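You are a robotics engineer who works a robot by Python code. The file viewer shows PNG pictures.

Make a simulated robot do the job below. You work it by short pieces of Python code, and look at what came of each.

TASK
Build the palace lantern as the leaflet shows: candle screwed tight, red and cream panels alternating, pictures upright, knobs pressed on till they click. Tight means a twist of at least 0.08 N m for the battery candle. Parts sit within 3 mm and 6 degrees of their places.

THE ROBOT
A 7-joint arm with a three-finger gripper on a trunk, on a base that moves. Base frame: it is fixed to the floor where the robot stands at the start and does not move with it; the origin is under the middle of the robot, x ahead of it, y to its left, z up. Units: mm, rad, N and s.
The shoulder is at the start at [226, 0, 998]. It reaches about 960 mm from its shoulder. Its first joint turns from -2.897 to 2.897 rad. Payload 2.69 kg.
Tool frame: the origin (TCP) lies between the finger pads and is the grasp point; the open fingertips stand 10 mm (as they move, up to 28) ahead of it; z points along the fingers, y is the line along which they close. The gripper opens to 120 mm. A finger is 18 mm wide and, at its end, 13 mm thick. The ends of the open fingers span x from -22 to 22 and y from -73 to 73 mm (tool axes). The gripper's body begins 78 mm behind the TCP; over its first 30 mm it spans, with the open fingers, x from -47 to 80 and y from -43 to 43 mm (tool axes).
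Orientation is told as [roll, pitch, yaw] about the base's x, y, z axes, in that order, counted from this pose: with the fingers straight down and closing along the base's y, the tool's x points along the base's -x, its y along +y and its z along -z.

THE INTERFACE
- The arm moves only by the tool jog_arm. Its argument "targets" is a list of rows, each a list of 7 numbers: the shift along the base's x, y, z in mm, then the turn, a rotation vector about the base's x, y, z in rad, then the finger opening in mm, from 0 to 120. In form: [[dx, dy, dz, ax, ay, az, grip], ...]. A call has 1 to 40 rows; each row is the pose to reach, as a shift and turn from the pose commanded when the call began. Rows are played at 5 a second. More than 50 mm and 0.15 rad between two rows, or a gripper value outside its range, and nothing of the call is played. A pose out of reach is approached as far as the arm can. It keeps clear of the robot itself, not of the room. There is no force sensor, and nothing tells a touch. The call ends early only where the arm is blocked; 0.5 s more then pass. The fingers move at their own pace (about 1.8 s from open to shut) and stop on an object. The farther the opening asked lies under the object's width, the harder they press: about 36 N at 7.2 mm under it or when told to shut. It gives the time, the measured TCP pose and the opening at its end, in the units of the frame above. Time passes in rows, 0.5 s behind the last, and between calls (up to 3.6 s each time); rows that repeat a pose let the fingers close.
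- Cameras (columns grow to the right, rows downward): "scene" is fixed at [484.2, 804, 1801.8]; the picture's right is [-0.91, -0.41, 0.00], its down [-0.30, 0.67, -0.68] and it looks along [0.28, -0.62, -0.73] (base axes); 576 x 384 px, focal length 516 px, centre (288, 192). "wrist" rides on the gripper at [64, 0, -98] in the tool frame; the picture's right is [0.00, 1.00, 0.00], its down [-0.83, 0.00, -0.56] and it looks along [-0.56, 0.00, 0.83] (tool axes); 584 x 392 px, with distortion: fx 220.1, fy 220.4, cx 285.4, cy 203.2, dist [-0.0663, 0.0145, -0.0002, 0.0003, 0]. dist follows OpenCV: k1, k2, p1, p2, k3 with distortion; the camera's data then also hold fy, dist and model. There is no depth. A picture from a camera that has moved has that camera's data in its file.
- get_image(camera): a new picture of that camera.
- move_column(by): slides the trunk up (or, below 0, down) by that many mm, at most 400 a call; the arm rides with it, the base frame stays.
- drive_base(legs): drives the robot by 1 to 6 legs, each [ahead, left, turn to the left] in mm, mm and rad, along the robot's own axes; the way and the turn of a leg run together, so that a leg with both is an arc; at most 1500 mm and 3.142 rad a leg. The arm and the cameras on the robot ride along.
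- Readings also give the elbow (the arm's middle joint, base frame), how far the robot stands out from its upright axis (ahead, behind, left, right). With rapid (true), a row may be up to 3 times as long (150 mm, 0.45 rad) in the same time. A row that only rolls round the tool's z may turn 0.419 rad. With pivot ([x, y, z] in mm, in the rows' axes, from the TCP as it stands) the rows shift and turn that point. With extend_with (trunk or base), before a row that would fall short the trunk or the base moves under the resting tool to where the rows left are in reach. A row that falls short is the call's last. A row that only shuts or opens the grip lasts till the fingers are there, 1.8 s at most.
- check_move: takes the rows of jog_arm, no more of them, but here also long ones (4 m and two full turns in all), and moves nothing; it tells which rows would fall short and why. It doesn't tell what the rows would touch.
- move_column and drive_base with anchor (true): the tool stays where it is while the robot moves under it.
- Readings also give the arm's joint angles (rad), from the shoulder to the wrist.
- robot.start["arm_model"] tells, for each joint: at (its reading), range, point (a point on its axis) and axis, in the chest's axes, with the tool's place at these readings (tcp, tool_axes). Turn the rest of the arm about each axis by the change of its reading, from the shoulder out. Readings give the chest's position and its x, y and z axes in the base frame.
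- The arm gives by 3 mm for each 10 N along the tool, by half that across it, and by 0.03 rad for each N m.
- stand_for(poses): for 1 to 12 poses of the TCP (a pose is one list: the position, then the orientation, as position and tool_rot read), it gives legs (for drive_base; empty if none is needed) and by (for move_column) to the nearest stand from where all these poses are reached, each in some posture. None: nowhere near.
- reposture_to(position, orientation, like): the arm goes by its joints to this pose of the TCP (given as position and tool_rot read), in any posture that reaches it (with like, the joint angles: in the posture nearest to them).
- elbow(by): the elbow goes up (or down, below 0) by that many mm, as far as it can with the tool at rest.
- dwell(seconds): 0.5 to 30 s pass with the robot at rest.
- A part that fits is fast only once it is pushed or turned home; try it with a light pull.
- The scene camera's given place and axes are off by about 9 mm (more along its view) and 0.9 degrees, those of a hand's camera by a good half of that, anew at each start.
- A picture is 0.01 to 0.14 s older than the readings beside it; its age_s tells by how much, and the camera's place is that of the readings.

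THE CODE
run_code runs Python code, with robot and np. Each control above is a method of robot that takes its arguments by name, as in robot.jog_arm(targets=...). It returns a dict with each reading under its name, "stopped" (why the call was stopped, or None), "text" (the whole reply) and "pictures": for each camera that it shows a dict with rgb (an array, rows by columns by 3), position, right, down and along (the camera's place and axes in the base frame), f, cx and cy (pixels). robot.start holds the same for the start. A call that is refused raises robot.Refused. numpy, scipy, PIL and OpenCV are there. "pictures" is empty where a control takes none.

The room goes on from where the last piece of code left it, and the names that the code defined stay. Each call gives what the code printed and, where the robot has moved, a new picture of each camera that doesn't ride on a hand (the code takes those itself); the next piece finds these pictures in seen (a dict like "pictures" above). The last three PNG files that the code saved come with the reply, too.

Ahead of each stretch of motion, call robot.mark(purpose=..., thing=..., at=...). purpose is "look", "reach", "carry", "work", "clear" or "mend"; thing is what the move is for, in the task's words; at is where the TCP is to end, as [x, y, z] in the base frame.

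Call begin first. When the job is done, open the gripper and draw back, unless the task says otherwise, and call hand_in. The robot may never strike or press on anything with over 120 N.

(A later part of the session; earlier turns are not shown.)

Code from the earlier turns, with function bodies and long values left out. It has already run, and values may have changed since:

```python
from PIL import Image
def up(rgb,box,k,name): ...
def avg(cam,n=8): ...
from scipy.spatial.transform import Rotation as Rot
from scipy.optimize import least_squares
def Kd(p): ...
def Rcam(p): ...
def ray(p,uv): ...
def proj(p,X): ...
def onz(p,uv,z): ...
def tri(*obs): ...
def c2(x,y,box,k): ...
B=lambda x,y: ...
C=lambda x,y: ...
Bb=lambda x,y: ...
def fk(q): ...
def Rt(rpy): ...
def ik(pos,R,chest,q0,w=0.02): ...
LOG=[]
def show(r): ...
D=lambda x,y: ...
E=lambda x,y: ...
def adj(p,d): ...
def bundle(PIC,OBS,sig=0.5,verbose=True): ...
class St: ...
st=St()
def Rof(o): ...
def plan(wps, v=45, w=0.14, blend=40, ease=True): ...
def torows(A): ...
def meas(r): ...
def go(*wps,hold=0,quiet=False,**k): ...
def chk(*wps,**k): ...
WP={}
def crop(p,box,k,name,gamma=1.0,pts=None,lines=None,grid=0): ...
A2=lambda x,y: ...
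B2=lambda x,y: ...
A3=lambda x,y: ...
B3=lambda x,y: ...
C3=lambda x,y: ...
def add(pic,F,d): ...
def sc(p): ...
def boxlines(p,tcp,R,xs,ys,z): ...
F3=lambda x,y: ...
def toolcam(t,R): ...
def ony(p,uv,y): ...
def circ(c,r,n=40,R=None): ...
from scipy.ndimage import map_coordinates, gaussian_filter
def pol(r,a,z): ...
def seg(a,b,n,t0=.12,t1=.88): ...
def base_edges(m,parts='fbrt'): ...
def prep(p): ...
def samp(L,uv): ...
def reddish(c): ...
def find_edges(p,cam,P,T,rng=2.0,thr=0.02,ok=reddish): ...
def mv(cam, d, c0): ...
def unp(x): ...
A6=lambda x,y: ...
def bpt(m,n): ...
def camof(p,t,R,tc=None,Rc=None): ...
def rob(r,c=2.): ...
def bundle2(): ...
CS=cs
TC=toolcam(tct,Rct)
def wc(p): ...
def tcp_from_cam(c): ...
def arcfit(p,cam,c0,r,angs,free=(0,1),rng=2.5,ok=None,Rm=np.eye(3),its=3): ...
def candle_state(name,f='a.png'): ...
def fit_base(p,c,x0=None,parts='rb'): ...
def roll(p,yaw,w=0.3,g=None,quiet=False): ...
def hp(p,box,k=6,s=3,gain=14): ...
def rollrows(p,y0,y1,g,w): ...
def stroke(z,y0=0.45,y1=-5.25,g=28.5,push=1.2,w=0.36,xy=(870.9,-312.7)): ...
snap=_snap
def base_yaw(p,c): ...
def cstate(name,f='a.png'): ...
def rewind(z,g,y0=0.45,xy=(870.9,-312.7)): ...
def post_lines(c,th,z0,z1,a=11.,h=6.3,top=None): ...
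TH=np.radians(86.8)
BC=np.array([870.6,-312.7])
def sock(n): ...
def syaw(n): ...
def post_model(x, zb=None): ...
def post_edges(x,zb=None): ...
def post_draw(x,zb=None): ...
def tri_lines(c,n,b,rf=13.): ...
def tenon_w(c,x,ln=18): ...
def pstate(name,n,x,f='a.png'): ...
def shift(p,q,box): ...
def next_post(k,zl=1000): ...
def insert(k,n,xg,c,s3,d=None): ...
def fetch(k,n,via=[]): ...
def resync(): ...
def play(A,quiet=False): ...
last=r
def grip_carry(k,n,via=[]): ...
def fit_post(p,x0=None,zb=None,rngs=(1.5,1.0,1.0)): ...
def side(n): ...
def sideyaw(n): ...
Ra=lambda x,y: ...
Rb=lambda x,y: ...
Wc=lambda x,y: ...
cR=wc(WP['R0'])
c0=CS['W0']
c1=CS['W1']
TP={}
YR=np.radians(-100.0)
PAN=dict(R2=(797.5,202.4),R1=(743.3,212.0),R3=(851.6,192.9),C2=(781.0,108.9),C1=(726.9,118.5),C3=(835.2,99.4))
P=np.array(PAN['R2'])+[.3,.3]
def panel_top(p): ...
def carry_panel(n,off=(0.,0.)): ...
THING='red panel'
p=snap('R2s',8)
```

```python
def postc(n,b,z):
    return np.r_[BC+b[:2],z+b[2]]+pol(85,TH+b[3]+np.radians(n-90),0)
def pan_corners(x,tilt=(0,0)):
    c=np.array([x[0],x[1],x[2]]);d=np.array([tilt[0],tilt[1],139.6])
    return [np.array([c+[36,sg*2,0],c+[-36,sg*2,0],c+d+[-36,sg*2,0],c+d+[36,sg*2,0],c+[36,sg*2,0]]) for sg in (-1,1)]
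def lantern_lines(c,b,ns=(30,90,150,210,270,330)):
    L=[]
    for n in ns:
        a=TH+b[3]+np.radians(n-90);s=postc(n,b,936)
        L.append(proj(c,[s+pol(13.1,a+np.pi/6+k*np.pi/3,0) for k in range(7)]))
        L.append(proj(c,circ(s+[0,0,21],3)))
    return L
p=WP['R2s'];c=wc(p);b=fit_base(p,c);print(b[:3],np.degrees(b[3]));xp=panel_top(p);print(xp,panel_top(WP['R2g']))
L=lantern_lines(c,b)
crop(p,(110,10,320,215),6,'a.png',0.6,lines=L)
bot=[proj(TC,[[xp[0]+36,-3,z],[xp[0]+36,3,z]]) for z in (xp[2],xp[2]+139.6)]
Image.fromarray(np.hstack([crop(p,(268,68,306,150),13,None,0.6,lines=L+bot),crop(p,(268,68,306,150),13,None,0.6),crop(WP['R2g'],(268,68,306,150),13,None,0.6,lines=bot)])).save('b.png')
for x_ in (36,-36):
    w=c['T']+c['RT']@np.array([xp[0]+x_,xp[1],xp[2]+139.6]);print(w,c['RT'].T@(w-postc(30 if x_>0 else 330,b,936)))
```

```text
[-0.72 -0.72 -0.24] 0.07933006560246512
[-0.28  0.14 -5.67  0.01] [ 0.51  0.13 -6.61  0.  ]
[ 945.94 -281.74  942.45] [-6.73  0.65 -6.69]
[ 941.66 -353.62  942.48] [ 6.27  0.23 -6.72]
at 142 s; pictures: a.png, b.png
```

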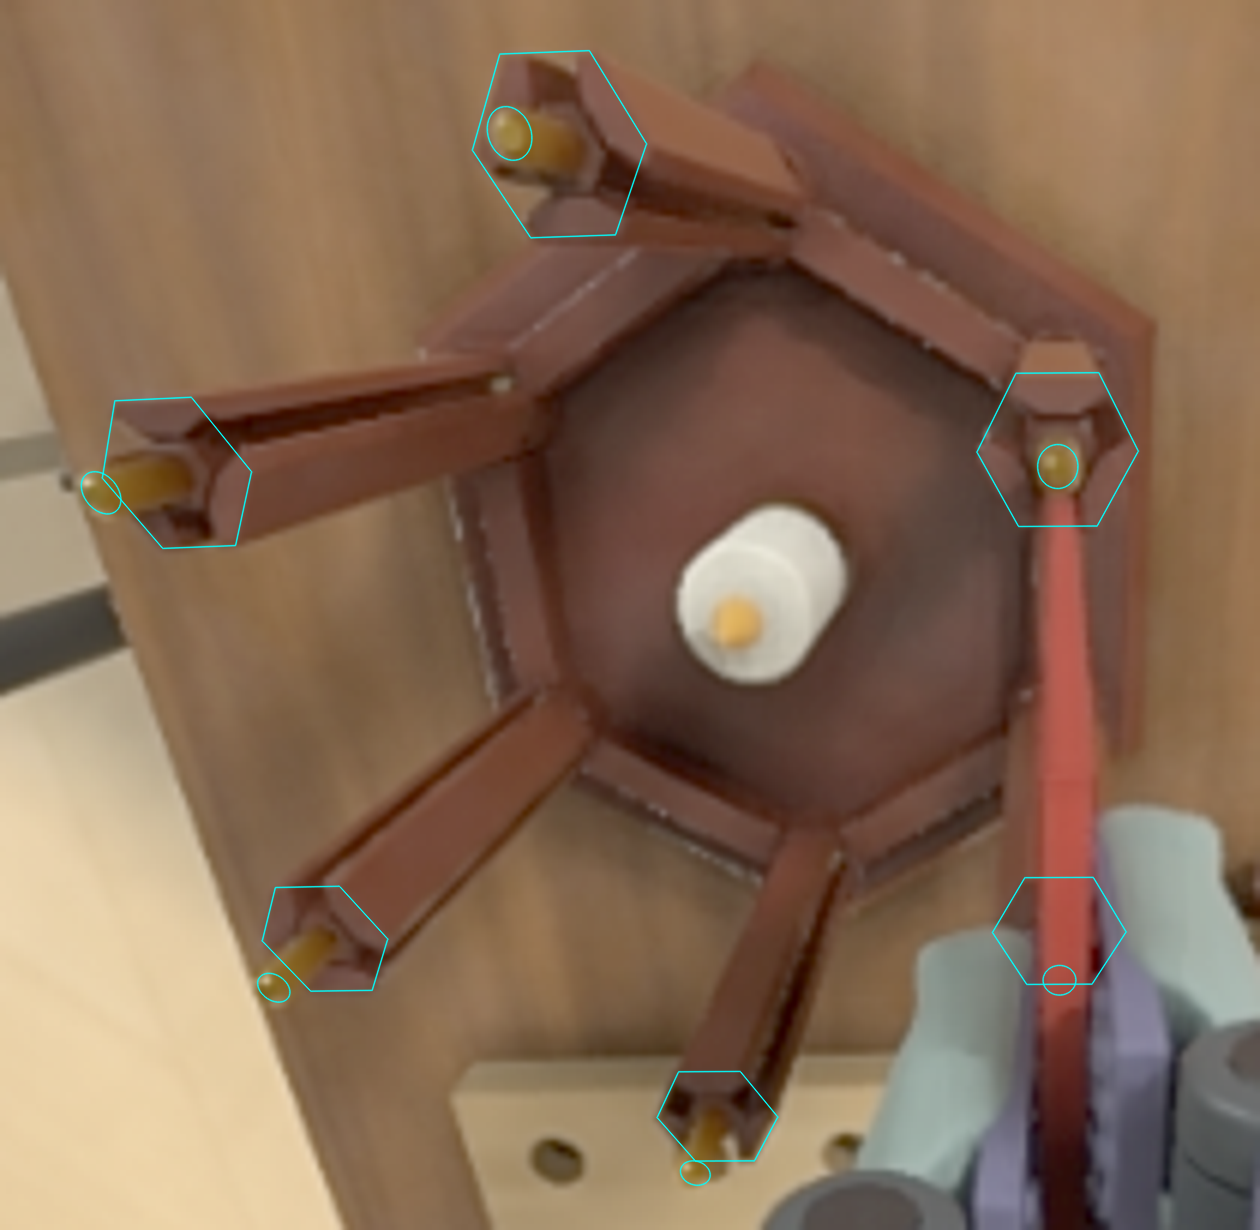

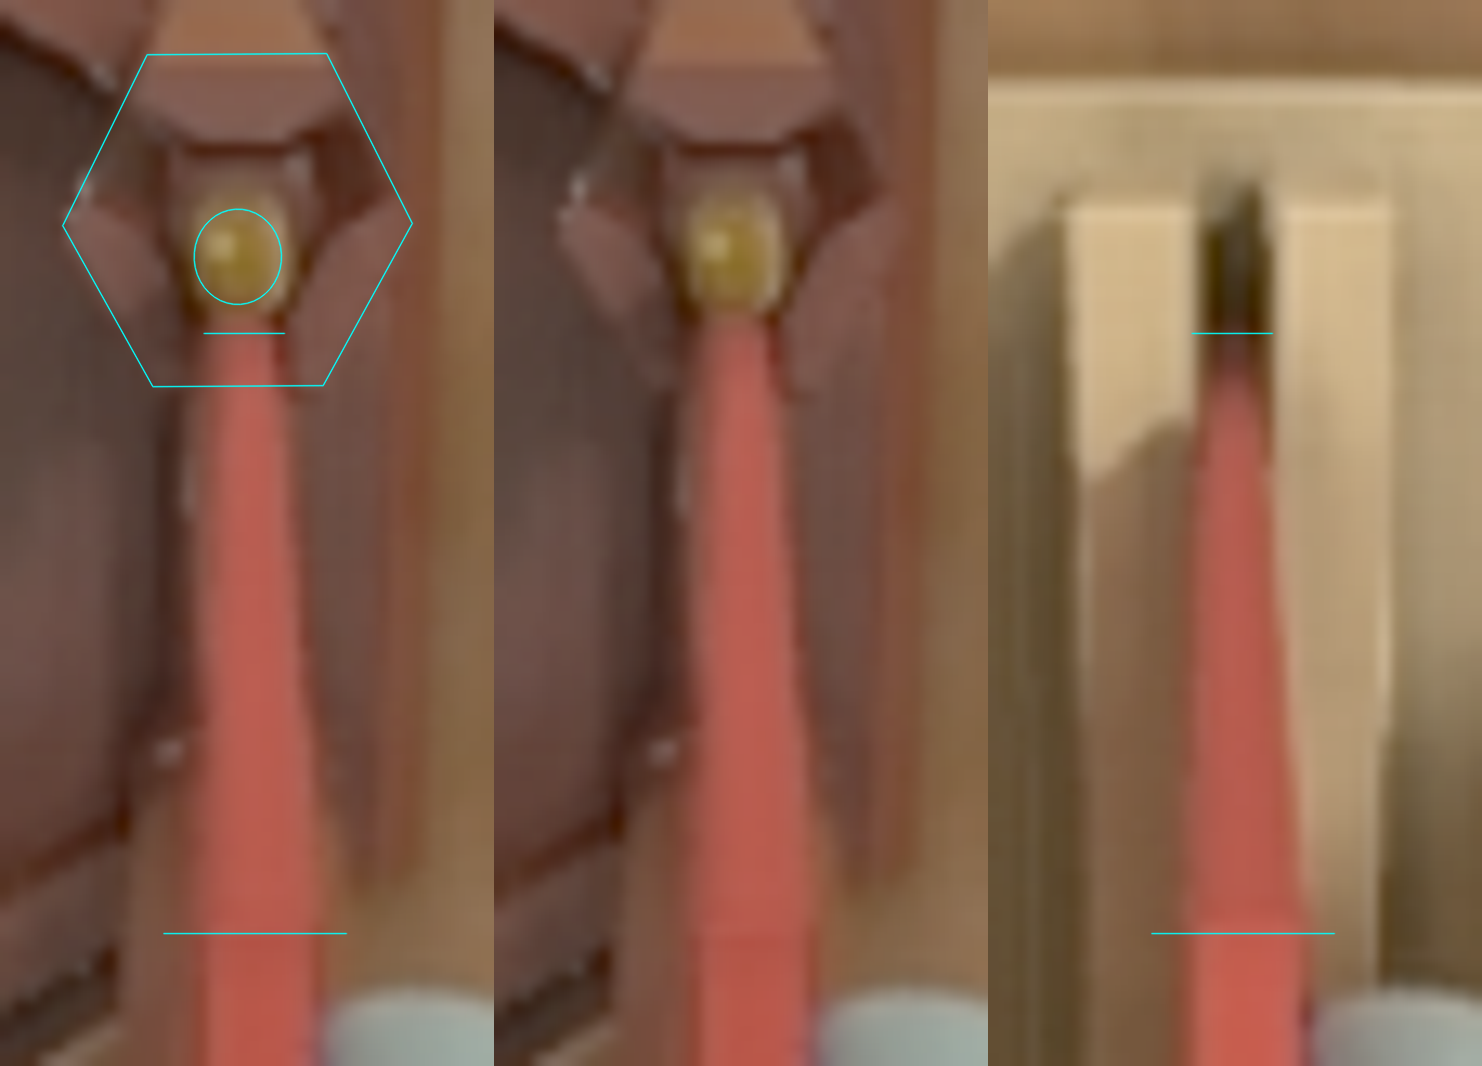

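```python
xy=st.p[:2]+(c['RT']@np.array([-.1,-.4,0]))[:2]
go(([*xy,1072],None),([*xy,1058],None),v=4,blend=2)
p=snap('R2e',6,f=None);c=wc(p);b=fit_base(p,c);print(b[:3],'TCP z rel',c['T'][2]-b[2],panel_top(p))
Image.fromarray(np.hstack([crop(p,(258,68,316,150),12,None,0.6,lines=lantern_lines(c,b)),crop(p,(258,200,316,282),12,None,0.6)])).save('a.png')
```

```text
t 143.6 cmd [ 943.69 -316.89 1058.  ] [0.0, 0.0, -1.627] err [-0.09 -0.41  0.8 ] mrad [-1.1 -0.9 -4.4] w 4.1 q [ 0.97  1.94 -0.99  1.88 -1.    1.96 -0.62] elb [ 716. -554. 1140.]
[-0.08  0.11 -0.9 ] TCP z rel 1059.2666700981333 [-0.31  0.12 -5.63  0.01]
at 144 s; pictures: scene, a.png
```

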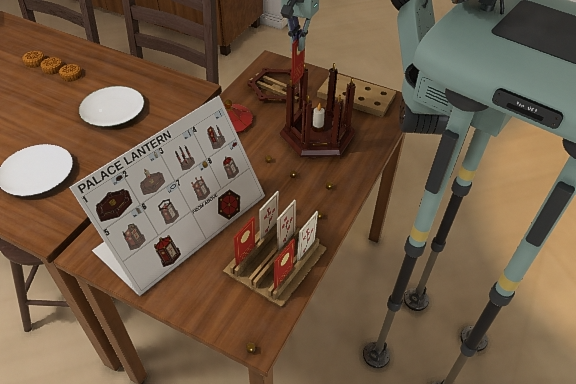

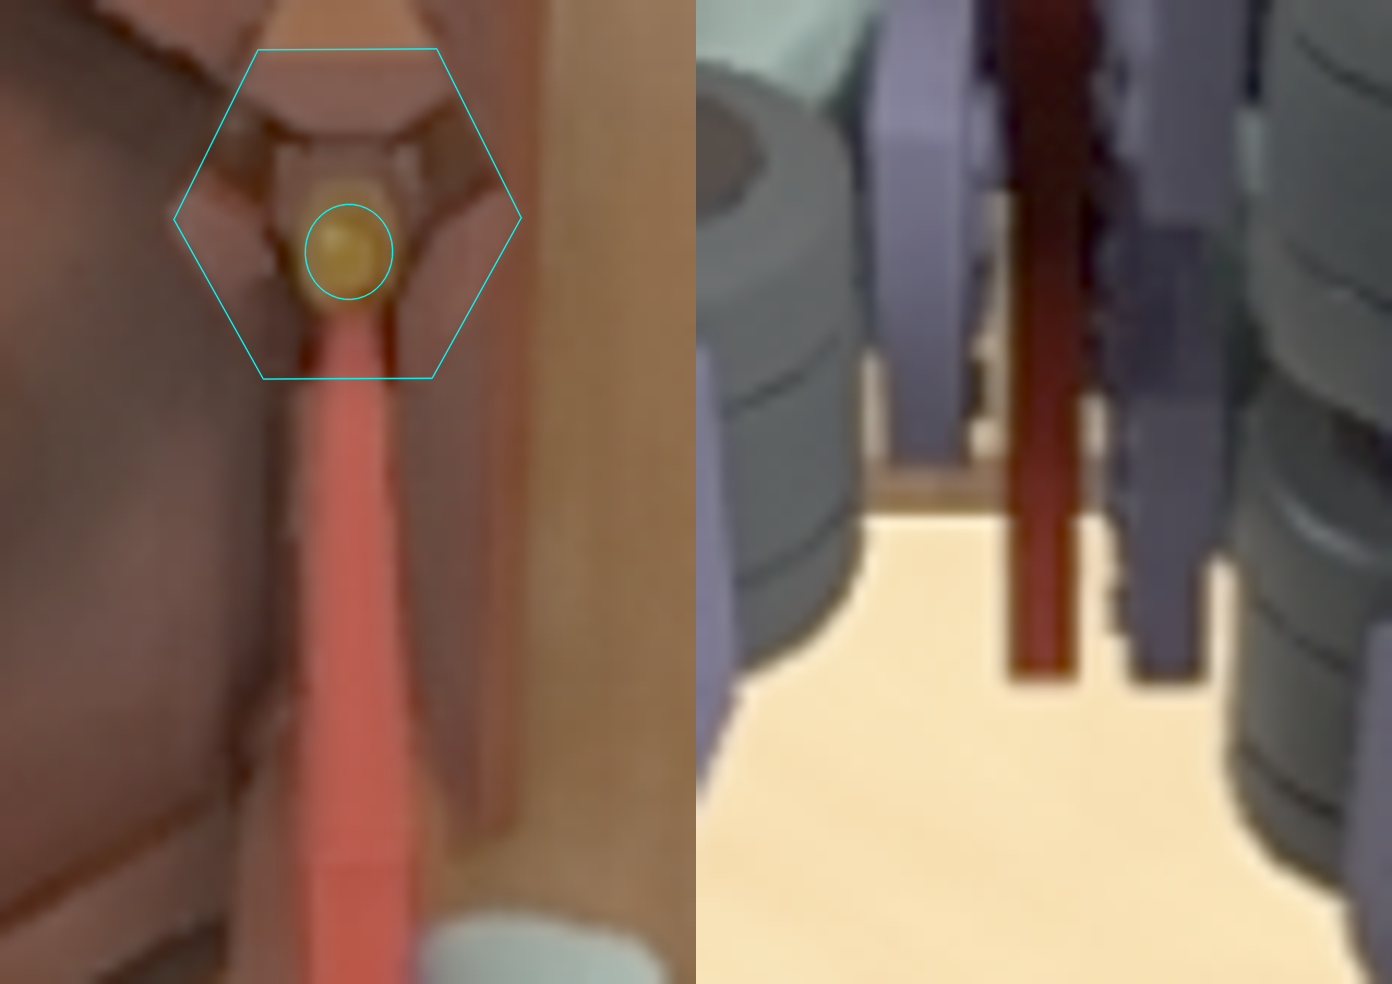

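```python
go(([*xy,940],None),([*xy,926.5],None),v=16,blend=2)
def seat_report(k):
    p=snap(k+'i',6,f=None);c=wc(p);b=fit_base(p,c);x=panel_top(p)
    print('base',b[:3],np.degrees(b[3]).round(2),'TCP',c['T'],'in hand',x,'panel top z',(c['T'][2]-x[2]).round(1))
    crop(p,None or (0,0,584,340),2.5,'a.png',0.7)
seat_report('R2')
```

```text
t 145.9 cmd [ 943.69 -316.89  926.5 ] [0.0, 0.0, -1.627] err [-0.49 -0.31  2.4 ] mrad [-1.1 -1.9 -4.4] w 4.1 q [ 1.04  1.82 -1.22  2.13 -1.17  1.73 -0.6 ] elb [ 701. -579. 1096.]
base [-1.04  0.06  0.23] -0.04 TCP [ 942.77 -316.79  927.94] in hand [ 0.31  0.18 -6.88  0.  ] panel top z 934.8
at 146 s; pictures: scene, a.png
```

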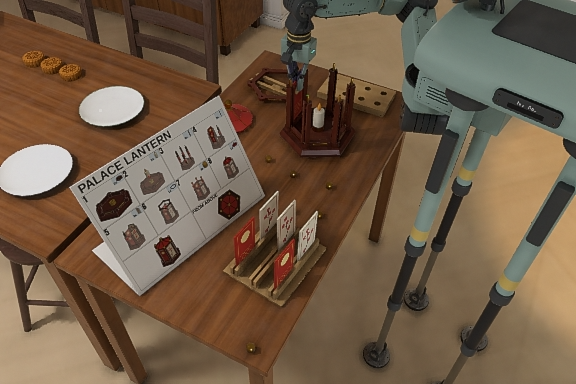

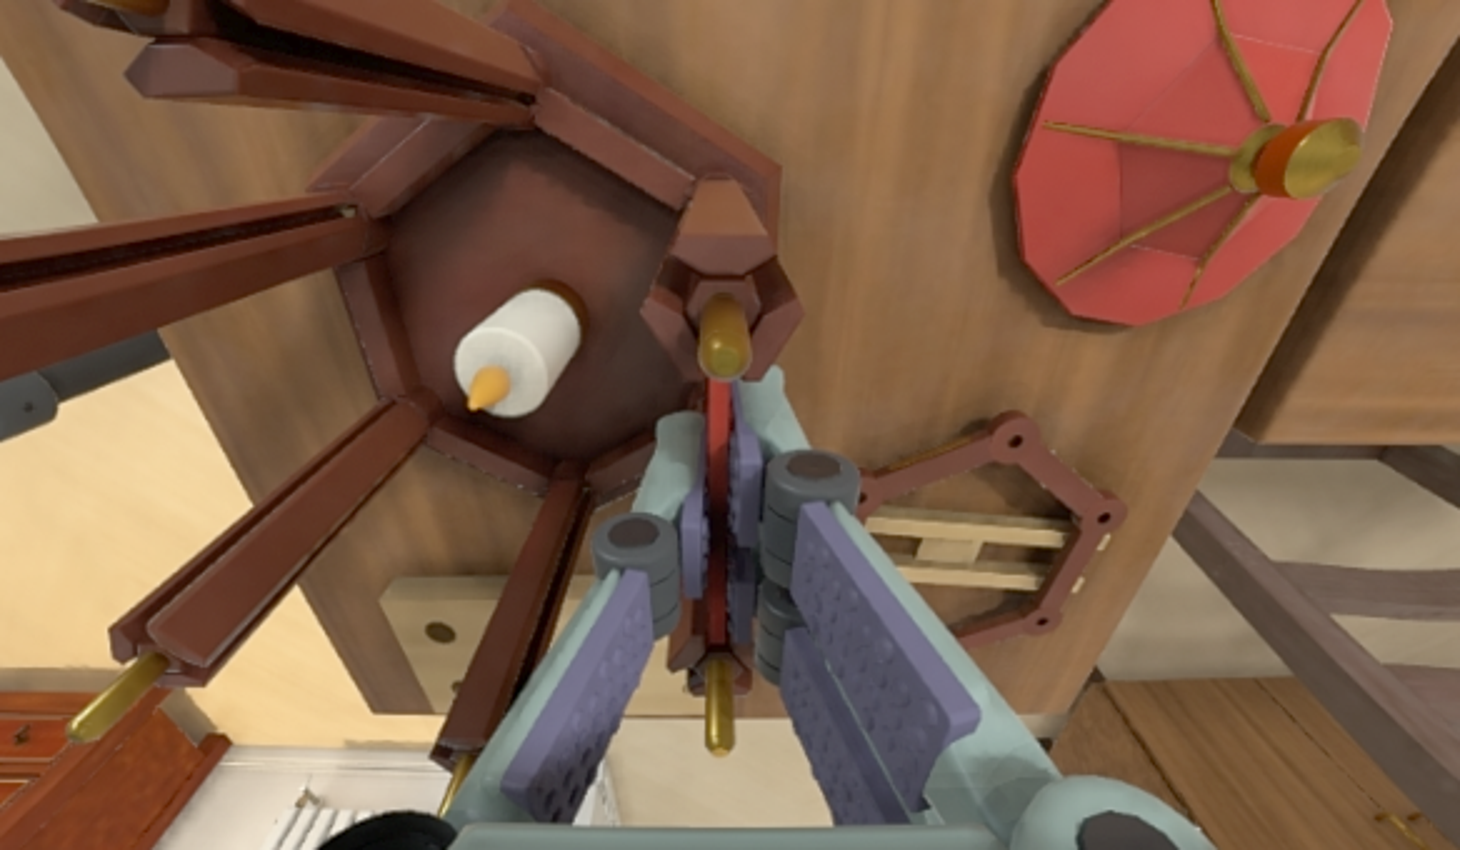

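```python
def fetch_panel(k,n):
    global THING
    p0=st.p.copy();P=np.array(PAN[k])+[.3,.3]
    robot.mark(purpose='clear',thing=THING,at=[p0[0],p0[1],1005])
    go(([p0[0],p0[1],p0[2]+1.5],None,25),quiet=True)
    THING='red panel' if k[0]=='R' else 'cream panel'
    robot.mark(purpose='reach',thing=THING,at=[*P,887])
    y0=st.o[2]
    go(([p0[0],p0[1],1010],None),([p0[0]*.7+P[0]*.3,-150,1005],y0+(YR-y0)*.35),([*P,965],YR),([*P,887],None),v=44,blend=25)
    p=snap(k+'a',f=None);crop(p,(200,60,380,280),4,'b.png',0.8)
    go((None,None,0),quiet=True);print('width',last['width']);assert 2.5<last['width']<6
    p=snap(k+'g',f=None);x=panel_top(p);print('in hand',x)
    crop(p,(200,60,380,280),4,'b.png',0.8)
    assert abs(x[0])<2.5 and abs(x[2]+6.8)<2
    carry_panel(n,(x[0]-.2,0))
    return hover_panel(k,n,x)
def hover_panel(k,n,x):
    p=snap(k+'s',8,f=None);c=wc(p);b=fit_base(p,c);L=lantern_lines(c,b);xs=panel_top(p)
    print('base',b[:3],np.degrees(b[3]).round(2),'in hand',xs)
    ctr=(postc(n-30,b,936)+postc(n+30,b,936))/2;w=c['T']+c['RT']@np.array([x[0]-.3,0.1,132.8]);d=c['RT'].T@(w-ctr)
    yerr=Rot.from_matrix(c['RT']@Rof([0,0,sideyaw(n)+b[3]]).T).as_rotvec()[2]
    print('offset in tool axes',d,'yaw err',round(yerr*1e3,1))
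    bot=[proj(TC,[[x[0]+35.7,-3,132.8],[x[0]+35.7,3,132.8]])]
    a=crop(p,(268,62,306,150),12,None,0.6,lines=L+bot);a2=crop(p,(268,62,306,150),12,None,0.6);a3=crop(p,(110,0,470,264),4,None,0.6,lines=L)
    Image.fromarray(np.hstack([a,a2])).save('a.png');Image.fromarray(a3).save('c.png')
    return c,d
c,d=fetch_panel('R3',120)
```

```text
t 151.0 cmd [851.9 193.2 887. ] [0.0, 0.0, -1.745] err [ 0.  -0.6 -0.2] mrad [-2.   0.3  0.3] w 24.9 q [-0.41  1.91 -1.55  1.64 -1.23  1.57  0.41] elb [ 904. -167. 1112.]
width 3.9
in hand [ 0.29  0.2  -6.28  0.01]
t 155.8 cmd [ 837.33 -247.04 1076.  ] [0.0, 0.0, -2.674] err [-0.93 -1.36  1.5 ] mrad [-4.   1.3 -0.2] w 3.9 q [ 0.95  1.96 -0.76  2.12 -0.76  1.96  0.79] elb [ 716. -548. 1151.]
base [-0.97 -0.   -0.14] -0.05 in hand [ 0.72 -0.07 -6.7   0.  ]
offset in tool axes [-1.25  1.12 -8.14] yaw err 1.5
at 156 s; pictures: scene, b.png, a.png, c.png
```

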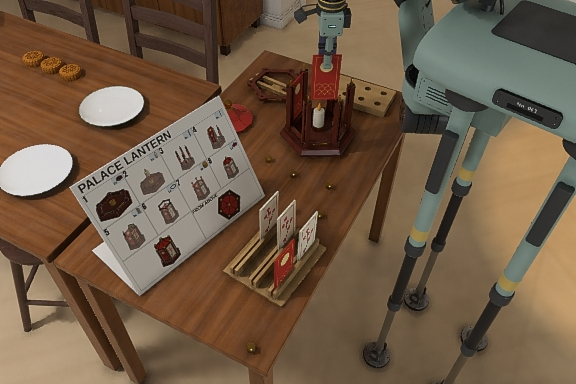

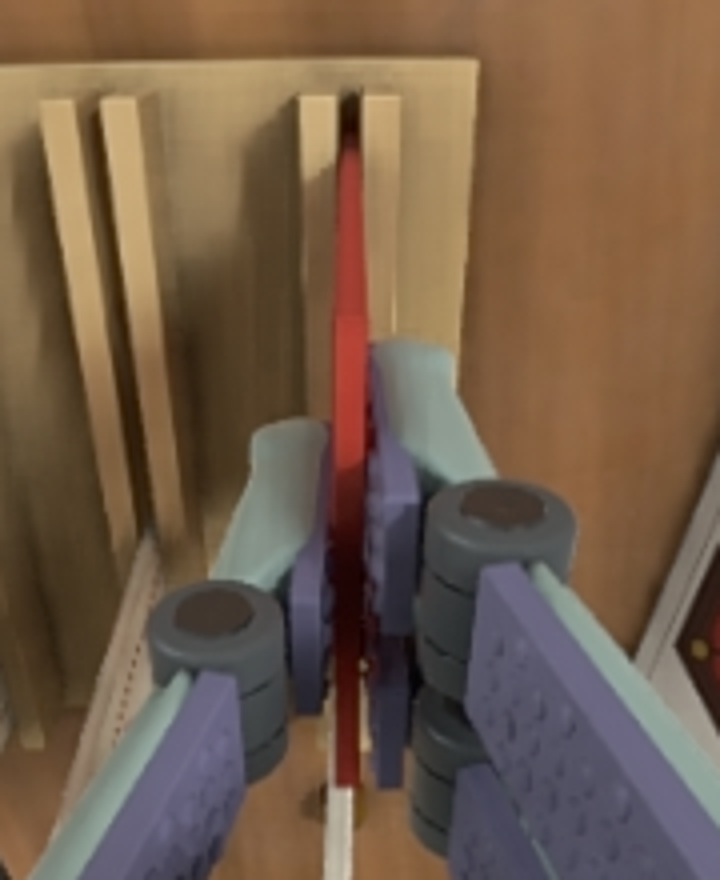

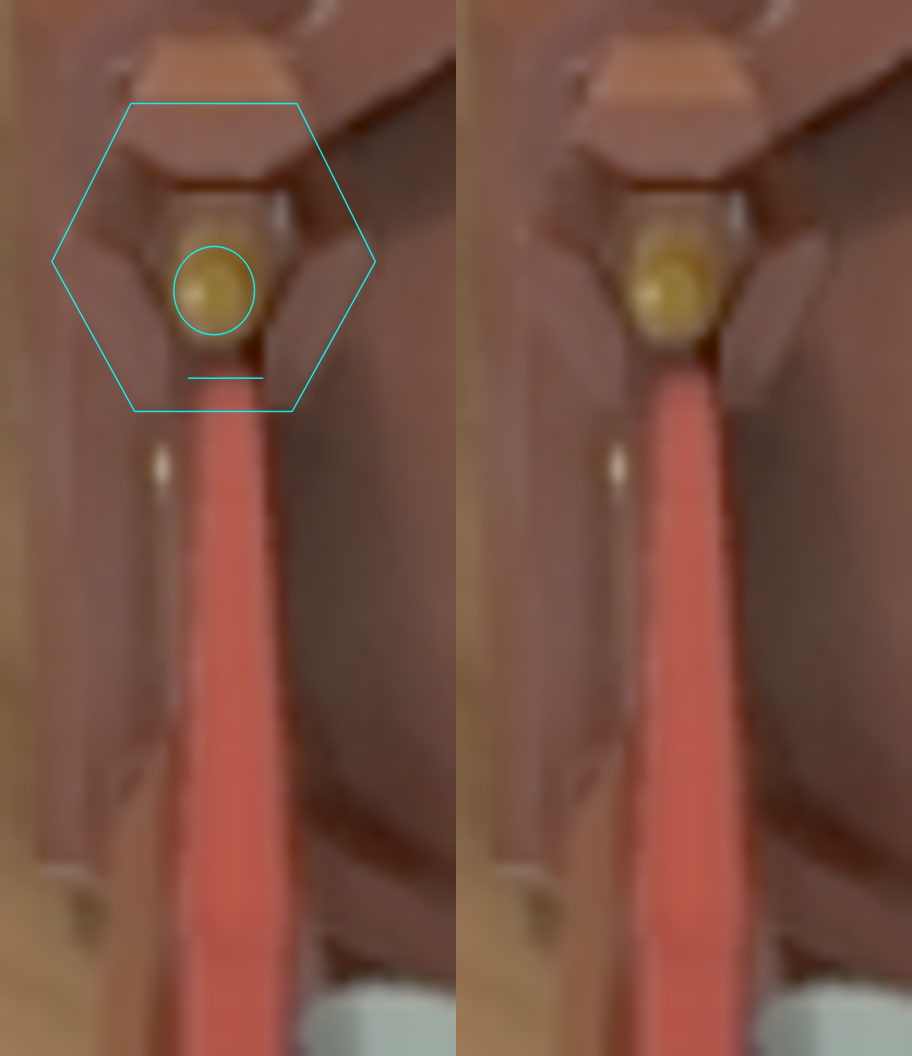

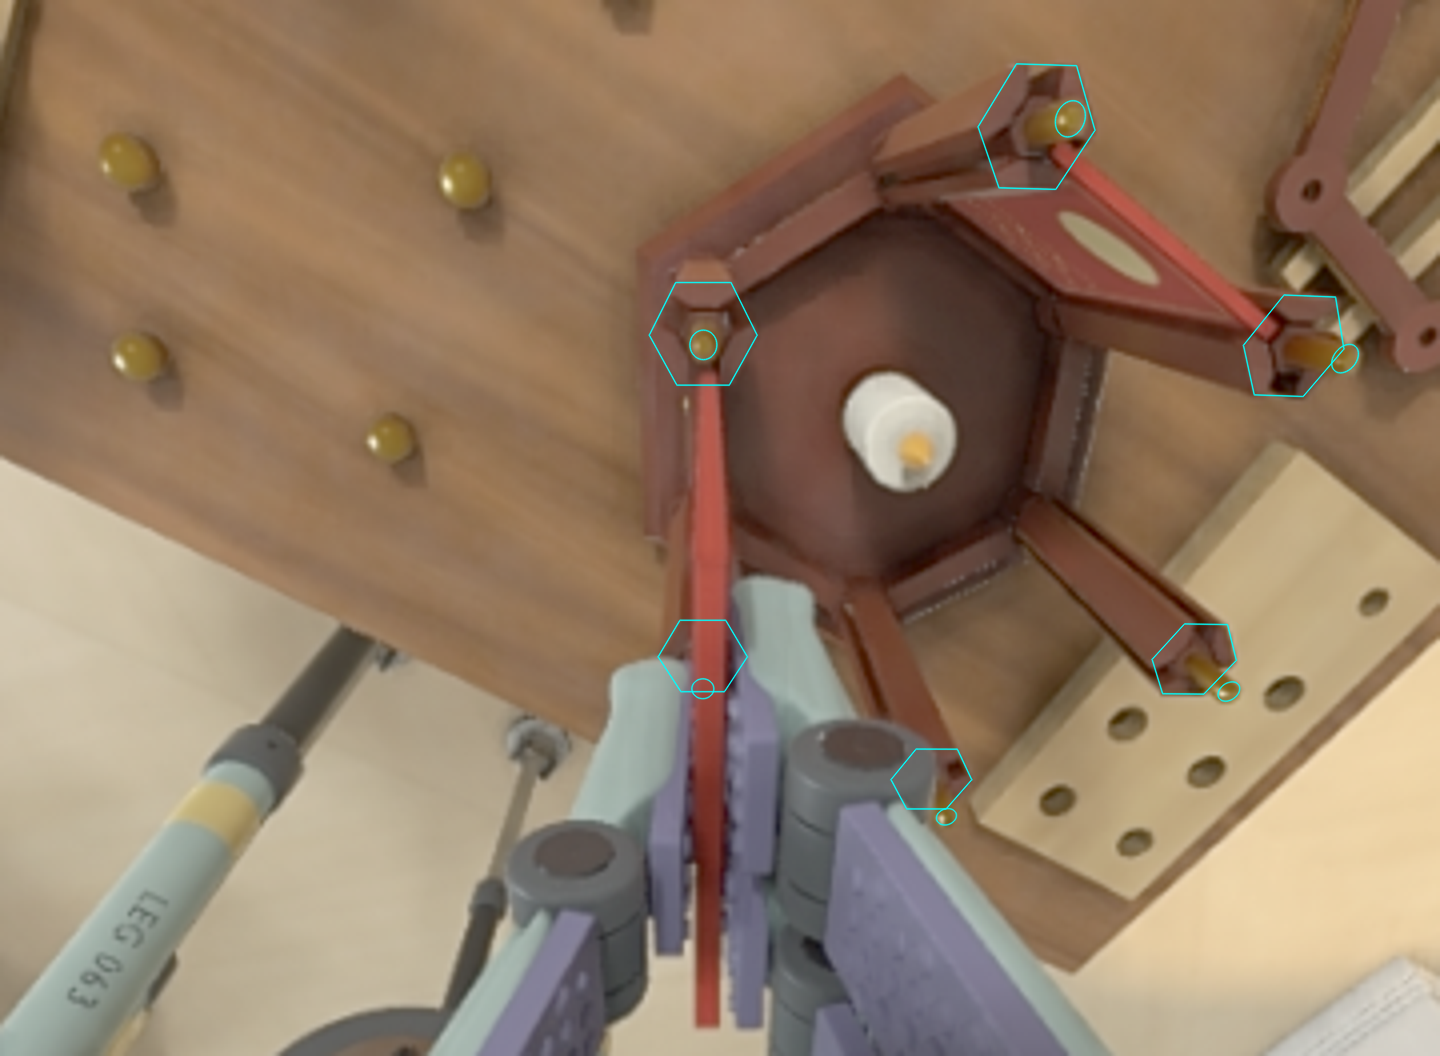

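```python
def slide(k,c,corr):
    xy=st.p[:2]+(c['RT']@np.array([*corr,0]))[:2]
    go(([*xy,1072],None),([*xy,1057],None),v=5,blend=2,quiet=True)
    p=snap(k+'e',4,f=None);x=panel_top(p);e=LOG[-1][2];print('entry: err',e,'in hand',x)
    if e[2]>3 or x[2]<-8.6:
        crop(p,(200,50,380,280),5,'a.png',0.6);raise RuntimeError('caught')
    go(([*xy,940],None),([*xy,926.5],None),v=18,blend=2)
    seat_report(k)
slide('R3',c,(0.8,-1.1))
```

```text
entry: err [ 0.26  0.39 -0.1 ] in hand [ 0.36  0.02 -6.38  0.  ]
t 159.1 cmd [ 837.54 -245.69  926.5 ] [0.0, 0.0, -2.674] err [-0.14 -0.01  1.2 ] mrad [-4.   1.3 -0.2] w 3.9 q [ 1.03  1.83 -1.04  2.44 -1.    1.7   0.79] elb [ 703. -571. 1103.]
base [-1.   -0.9   0.73] -0.18 TCP [ 836.9  -246.    927.49] in hand [-0.63 -0.3  -5.97  0.  ] panel top z 933.5
at 159 s; pictures: scene, a.png
```

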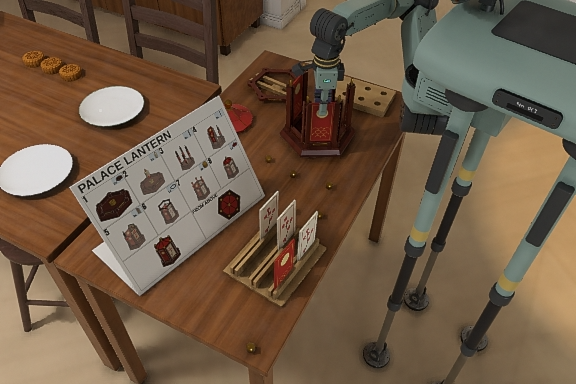

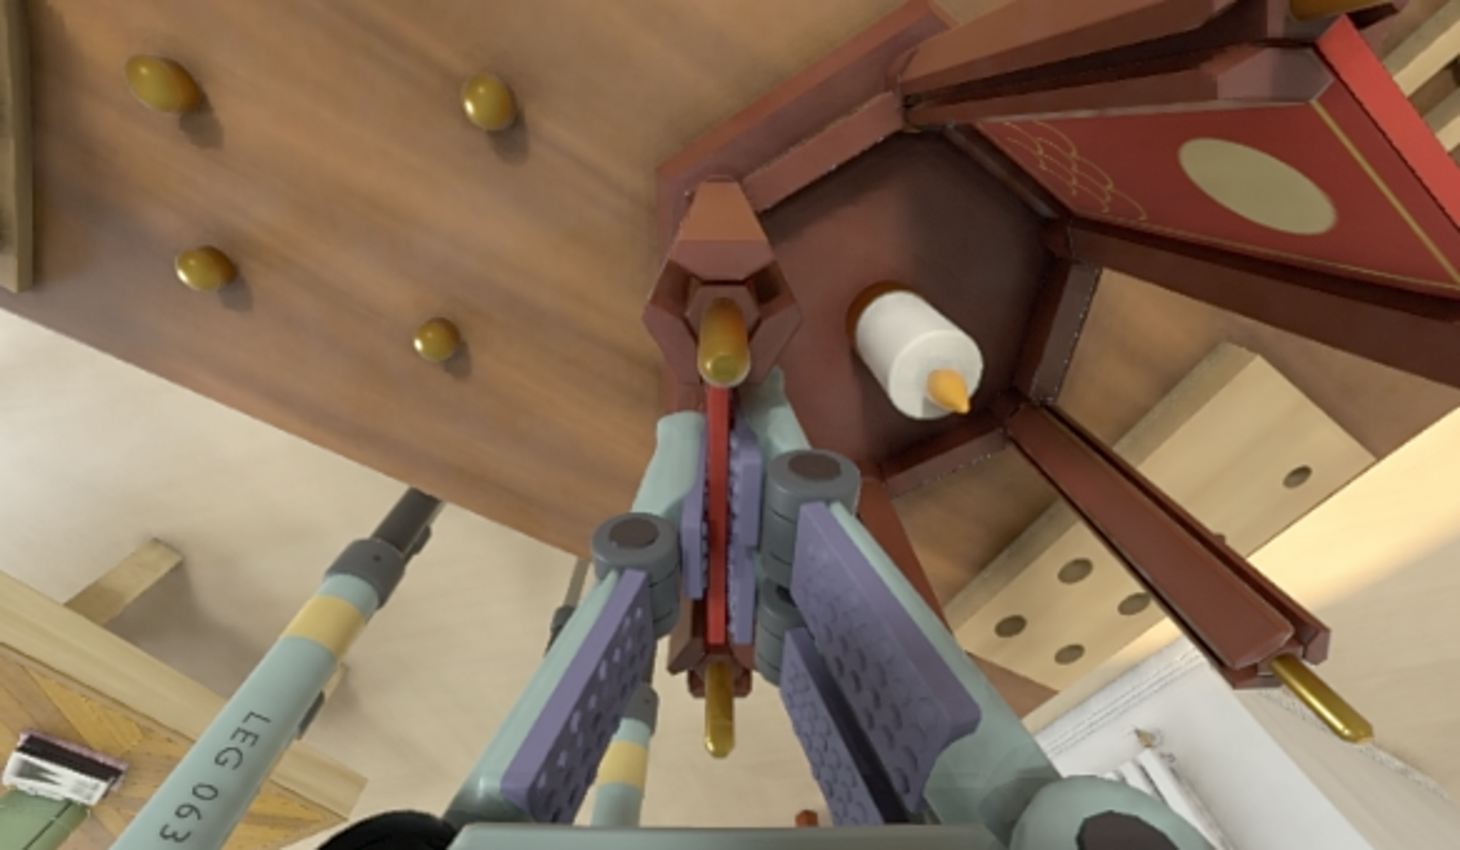

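```python
c,d=fetch_panel('R1',240)
```

```text
t 163.8 cmd [743.6 212.3 887. ] [0.0, 0.0, -1.745] err [-0.3 -1.1  0.5] mrad [-0.2 -1.  -3.7] w 24.7 q [-0.55  1.85 -1.46  1.76 -1.28  1.62  0.7 ] elb [ 892. -116. 1095.]
width 4.0
in hand [ 0.16 -0.03 -7.07 -0.  ]
t 169.1 cmd [ 830.26 -374.27 1076.  ] [0.0, 0.0, -0.579] err [-0.96 -0.73 -0.5 ] mrad [-0.3  1.4  2.4] w 4.0 q [ 1.39  1.96 -0.8   2.08 -0.8   1.96 -1.8 ] elb [ 578. -578. 1147.]
base [-0.64 -0.34  1.48] -1.03 in hand [ 0.06 -0.05 -7.15  0.01]
offset in tool axes [-1.03  0.52 -4.69] yaw err 22.1
at 169 s; pictures: scene, b.png, a.png, c.png
```

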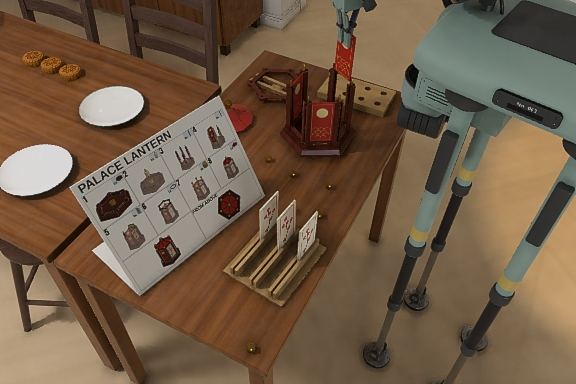

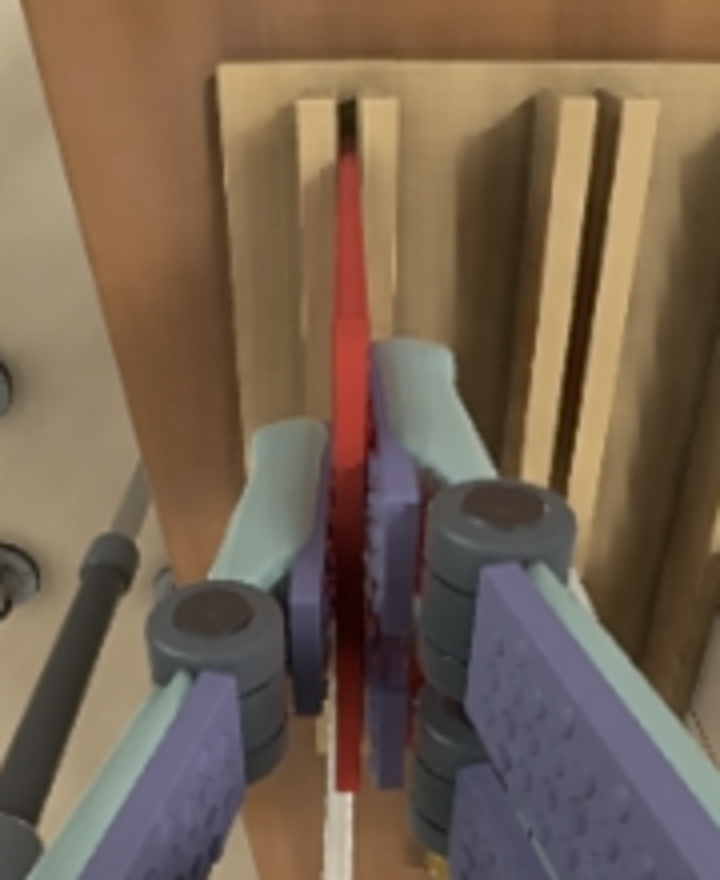

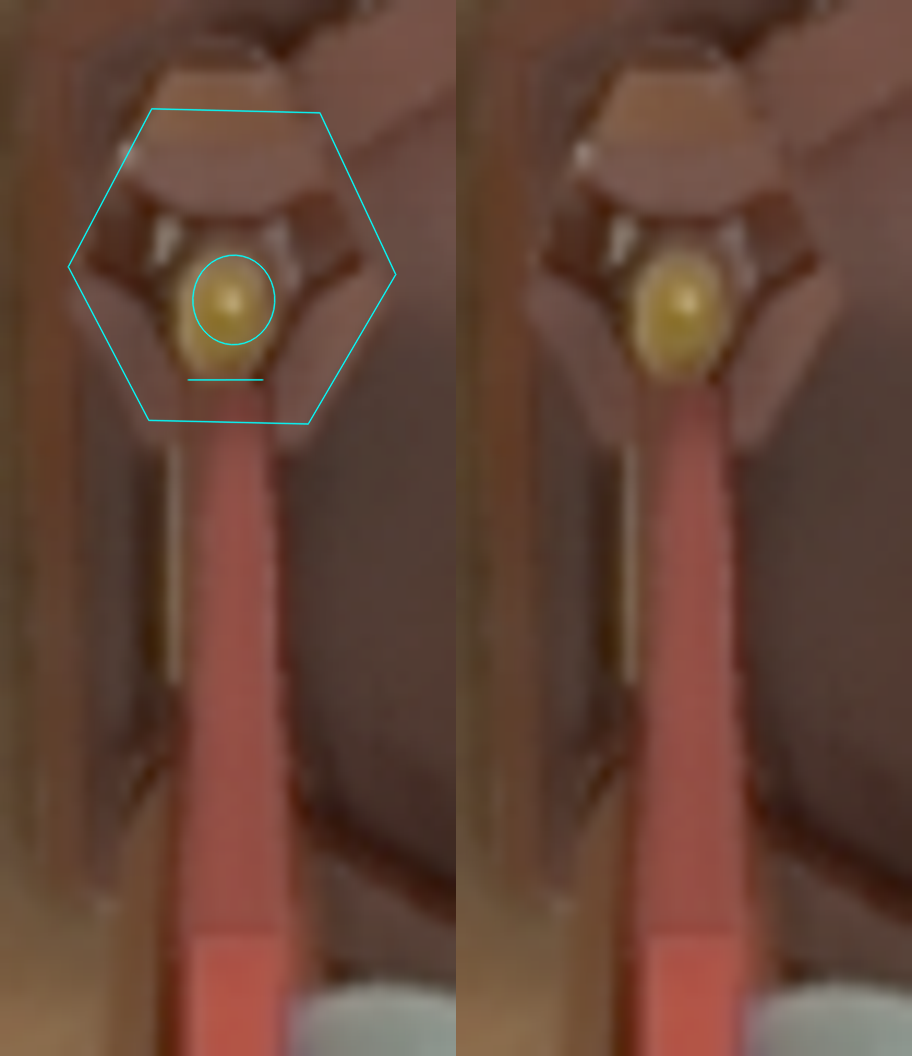

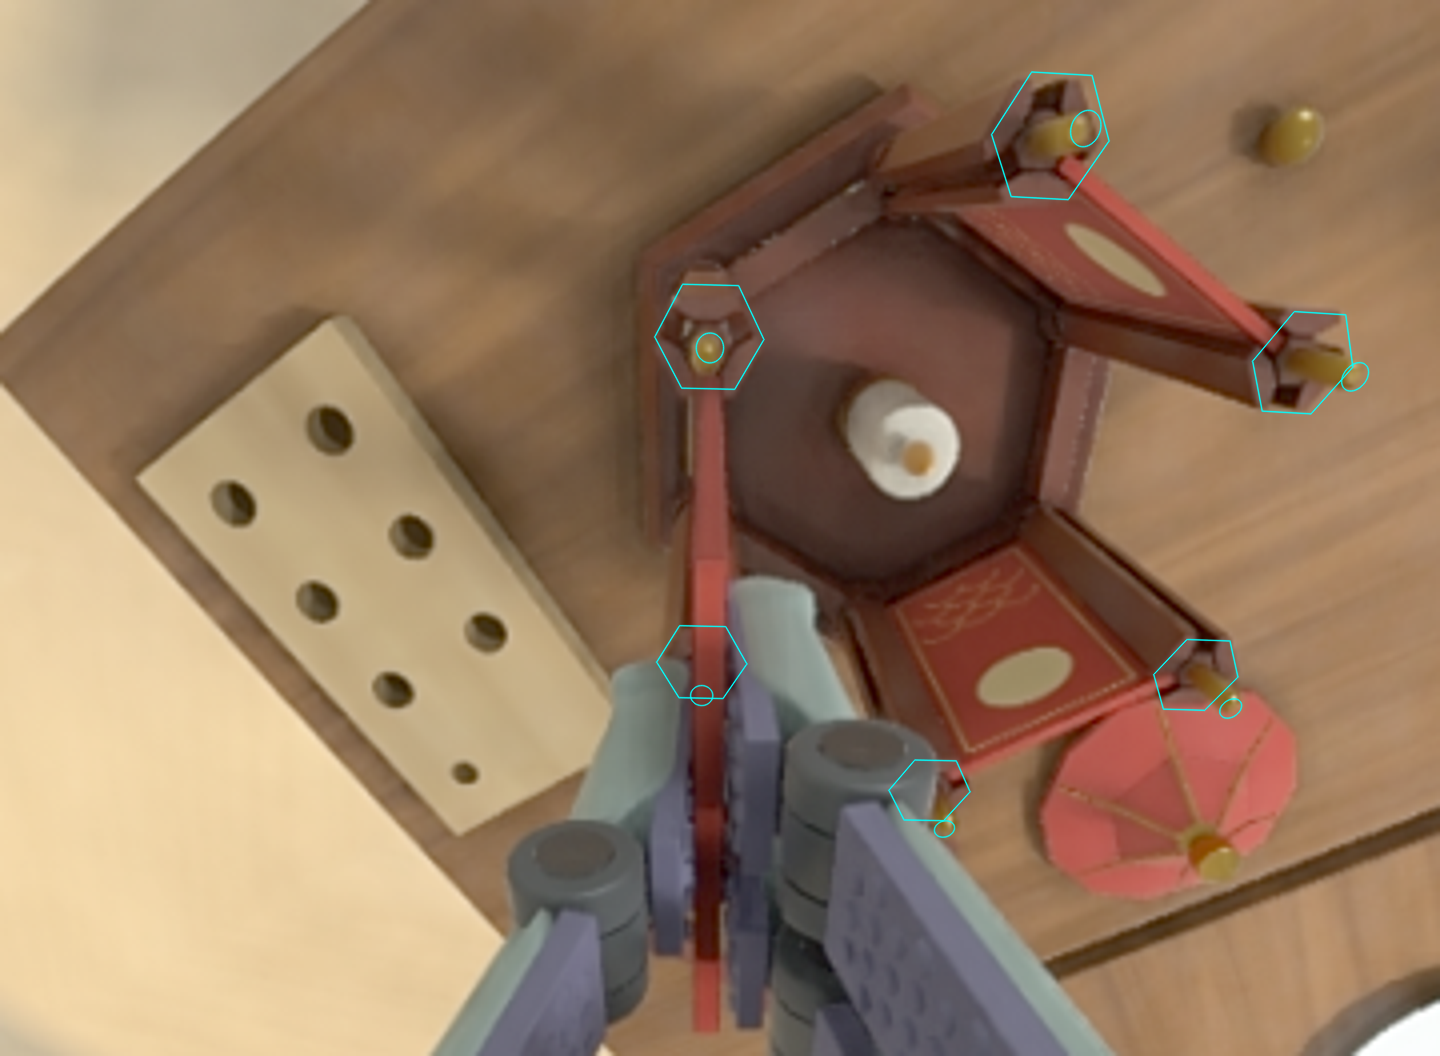

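```python
def yellow(p):
    f=p['rgb'].astype(float);r,g,b=f[...,0],f[...,1],f[...,2]
    return (g-b)/(r+g+b+1),g/(r+1)
def pin_sil(c,base,z0,z1,r=3.0):
    # two silhouette lines and the tip arc of a vertical pin
    o=c['position'];d=base[:2]-o[:2];d/=np.linalg.norm(d);n=np.array([-d[1],d[0],0]);E=[]
    for sg in(-1,1):E.append(seg(np.r_[base[:2],z0]+sg*r*n,np.r_[base[:2],z1]+sg*r*n,5))
    a=np.arctan2(d[1],d[0])+np.linspace(-1.2,1.2,7)
    E.append((np.r_[base[:2],z1]+np.stack([np.cos(a),np.sin(a),0*a],1)*r,np.stack([-np.sin(a),np.cos(a),0*a],1)))
    return np.concatenate([e[0] for e in E]),np.concatenate([e[1] for e in E])
def chroma(p):
    f=np.stack([gaussian_filter(p['rgb'][...,i].astype(float),.5) for i in range(3)],-1)+6;q=dict(p)
    q['L']=np.stack([np.log(f[...,1]/f[...,2]),np.log(f[...,1]/f[...,0]),.25*np.log(f.sum(2))],-1);return q
def fit_pins(p,c,ns,zt=956.,ret=False):
    q=chroma(p);x=np.zeros(4)
    def ed(x):
        E=[pin_sil(c,postc(n,x,0),942+x[2],zt+x[2]) for n in ns];return np.concatenate([e[0] for e in E]),np.concatenate([e[1] for e in E])
    for rng in (2.5,1.5,1,1):
        P,T=ed(x);e,n,g=find_edges(q,c,P,T,rng,thr=.08,ok=None)
        s=least_squares(lambda x:np.r_[rob(((proj(c,ed(x)[0])-e)*n).sum(1)[g]/.4,1),x[3]/.004,x[2]/.7],x);x=s.x
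    return x
for k,ns in (('R2s',(30,90,150,210,270)),('R3s',(90,30,330,270)),('R1s',(210,150,90,30))):
    p=WP[k];c=wc(p);b=fit_pins(p,c,ns);print(k,b[:3],np.degrees(b[3]),'base fit',fit_base(p,c))
L=lantern_lines(c,b);x=panel_top(WP['R1g'])
ctr=(postc(210,b,936)+postc(270,b,936))/2;w=c['T']+c['RT']@np.array([x[0],0.1,132.8]);print(c['RT'].T@(w-ctr))
crop(p,(250,0,470,220),6,'a.png',0.6,lines=L);
```

```text
R2s [ 0.16 -1.55 -1.46] 0.036775906136995974 base fit [-0.72 -0.72 -0.24  0.  ]
R3s [-1.21 -0.68 -0.59] 0.35088420301389783 base fit [-0.97 -0.   -0.14 -0.  ]
R1s [ 0.87 -0.1  -0.56] -0.021809682422974045 base fit [-0.64 -0.34  1.48 -0.02]
[ 1.7  -0.48 -6.74]
at 169 s; pictures: a.png
```

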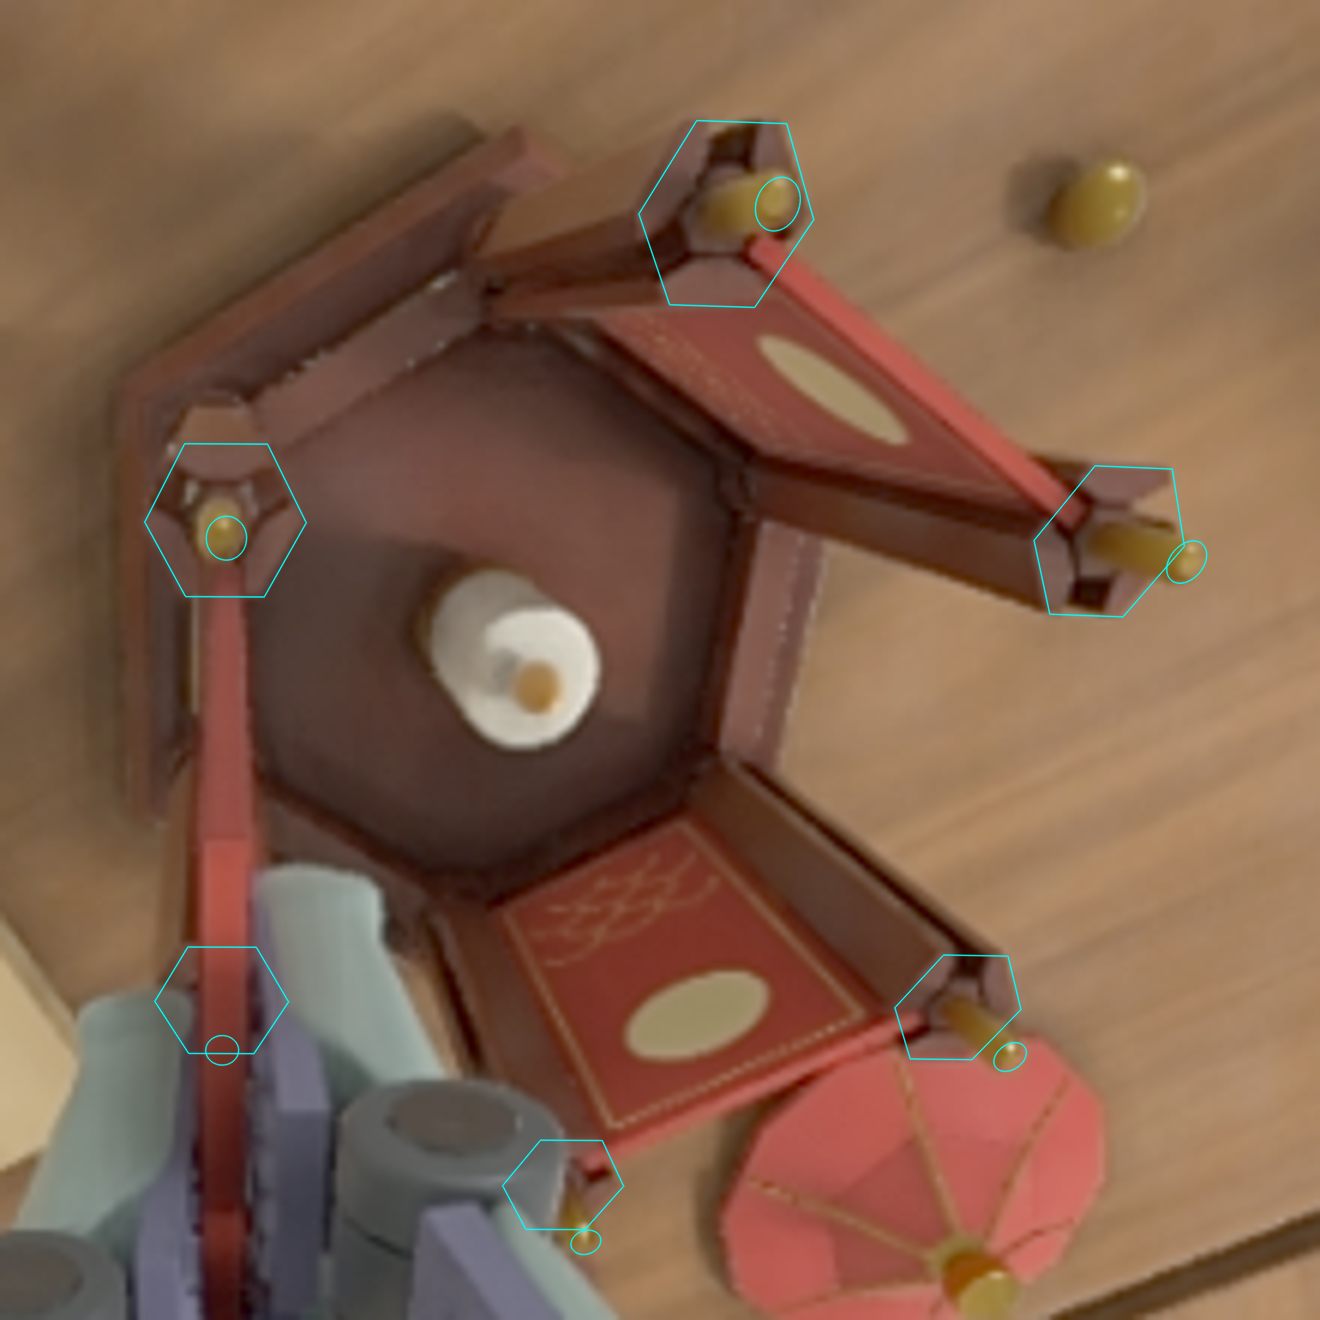

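```python
slide('R1',c,(-1.0,-0.45))
```

```text
entry: err [ 0.05  1.4  -0.5 ] in hand [ 0.1  -0.02 -7.21  0.01]
t 172.8 cmd [ 830.85 -375.2   926.5 ] [0.0, 0.0, -0.579] err [-0.65  0.2   1.  ] mrad [2.5 2.  1.4] w 4.0 q [ 1.47  1.82 -1.09  2.39 -1.04  1.7  -1.79] elb [ 556. -599. 1096.]
base [-0.24 -0.43  2.4 ] -0.09 TCP [ 830.28 -375.4   927.82] in hand [ 0.92  0.04 -8.28  0.01] panel top z 936.1
at 173 s; pictures: scene, a.png
```

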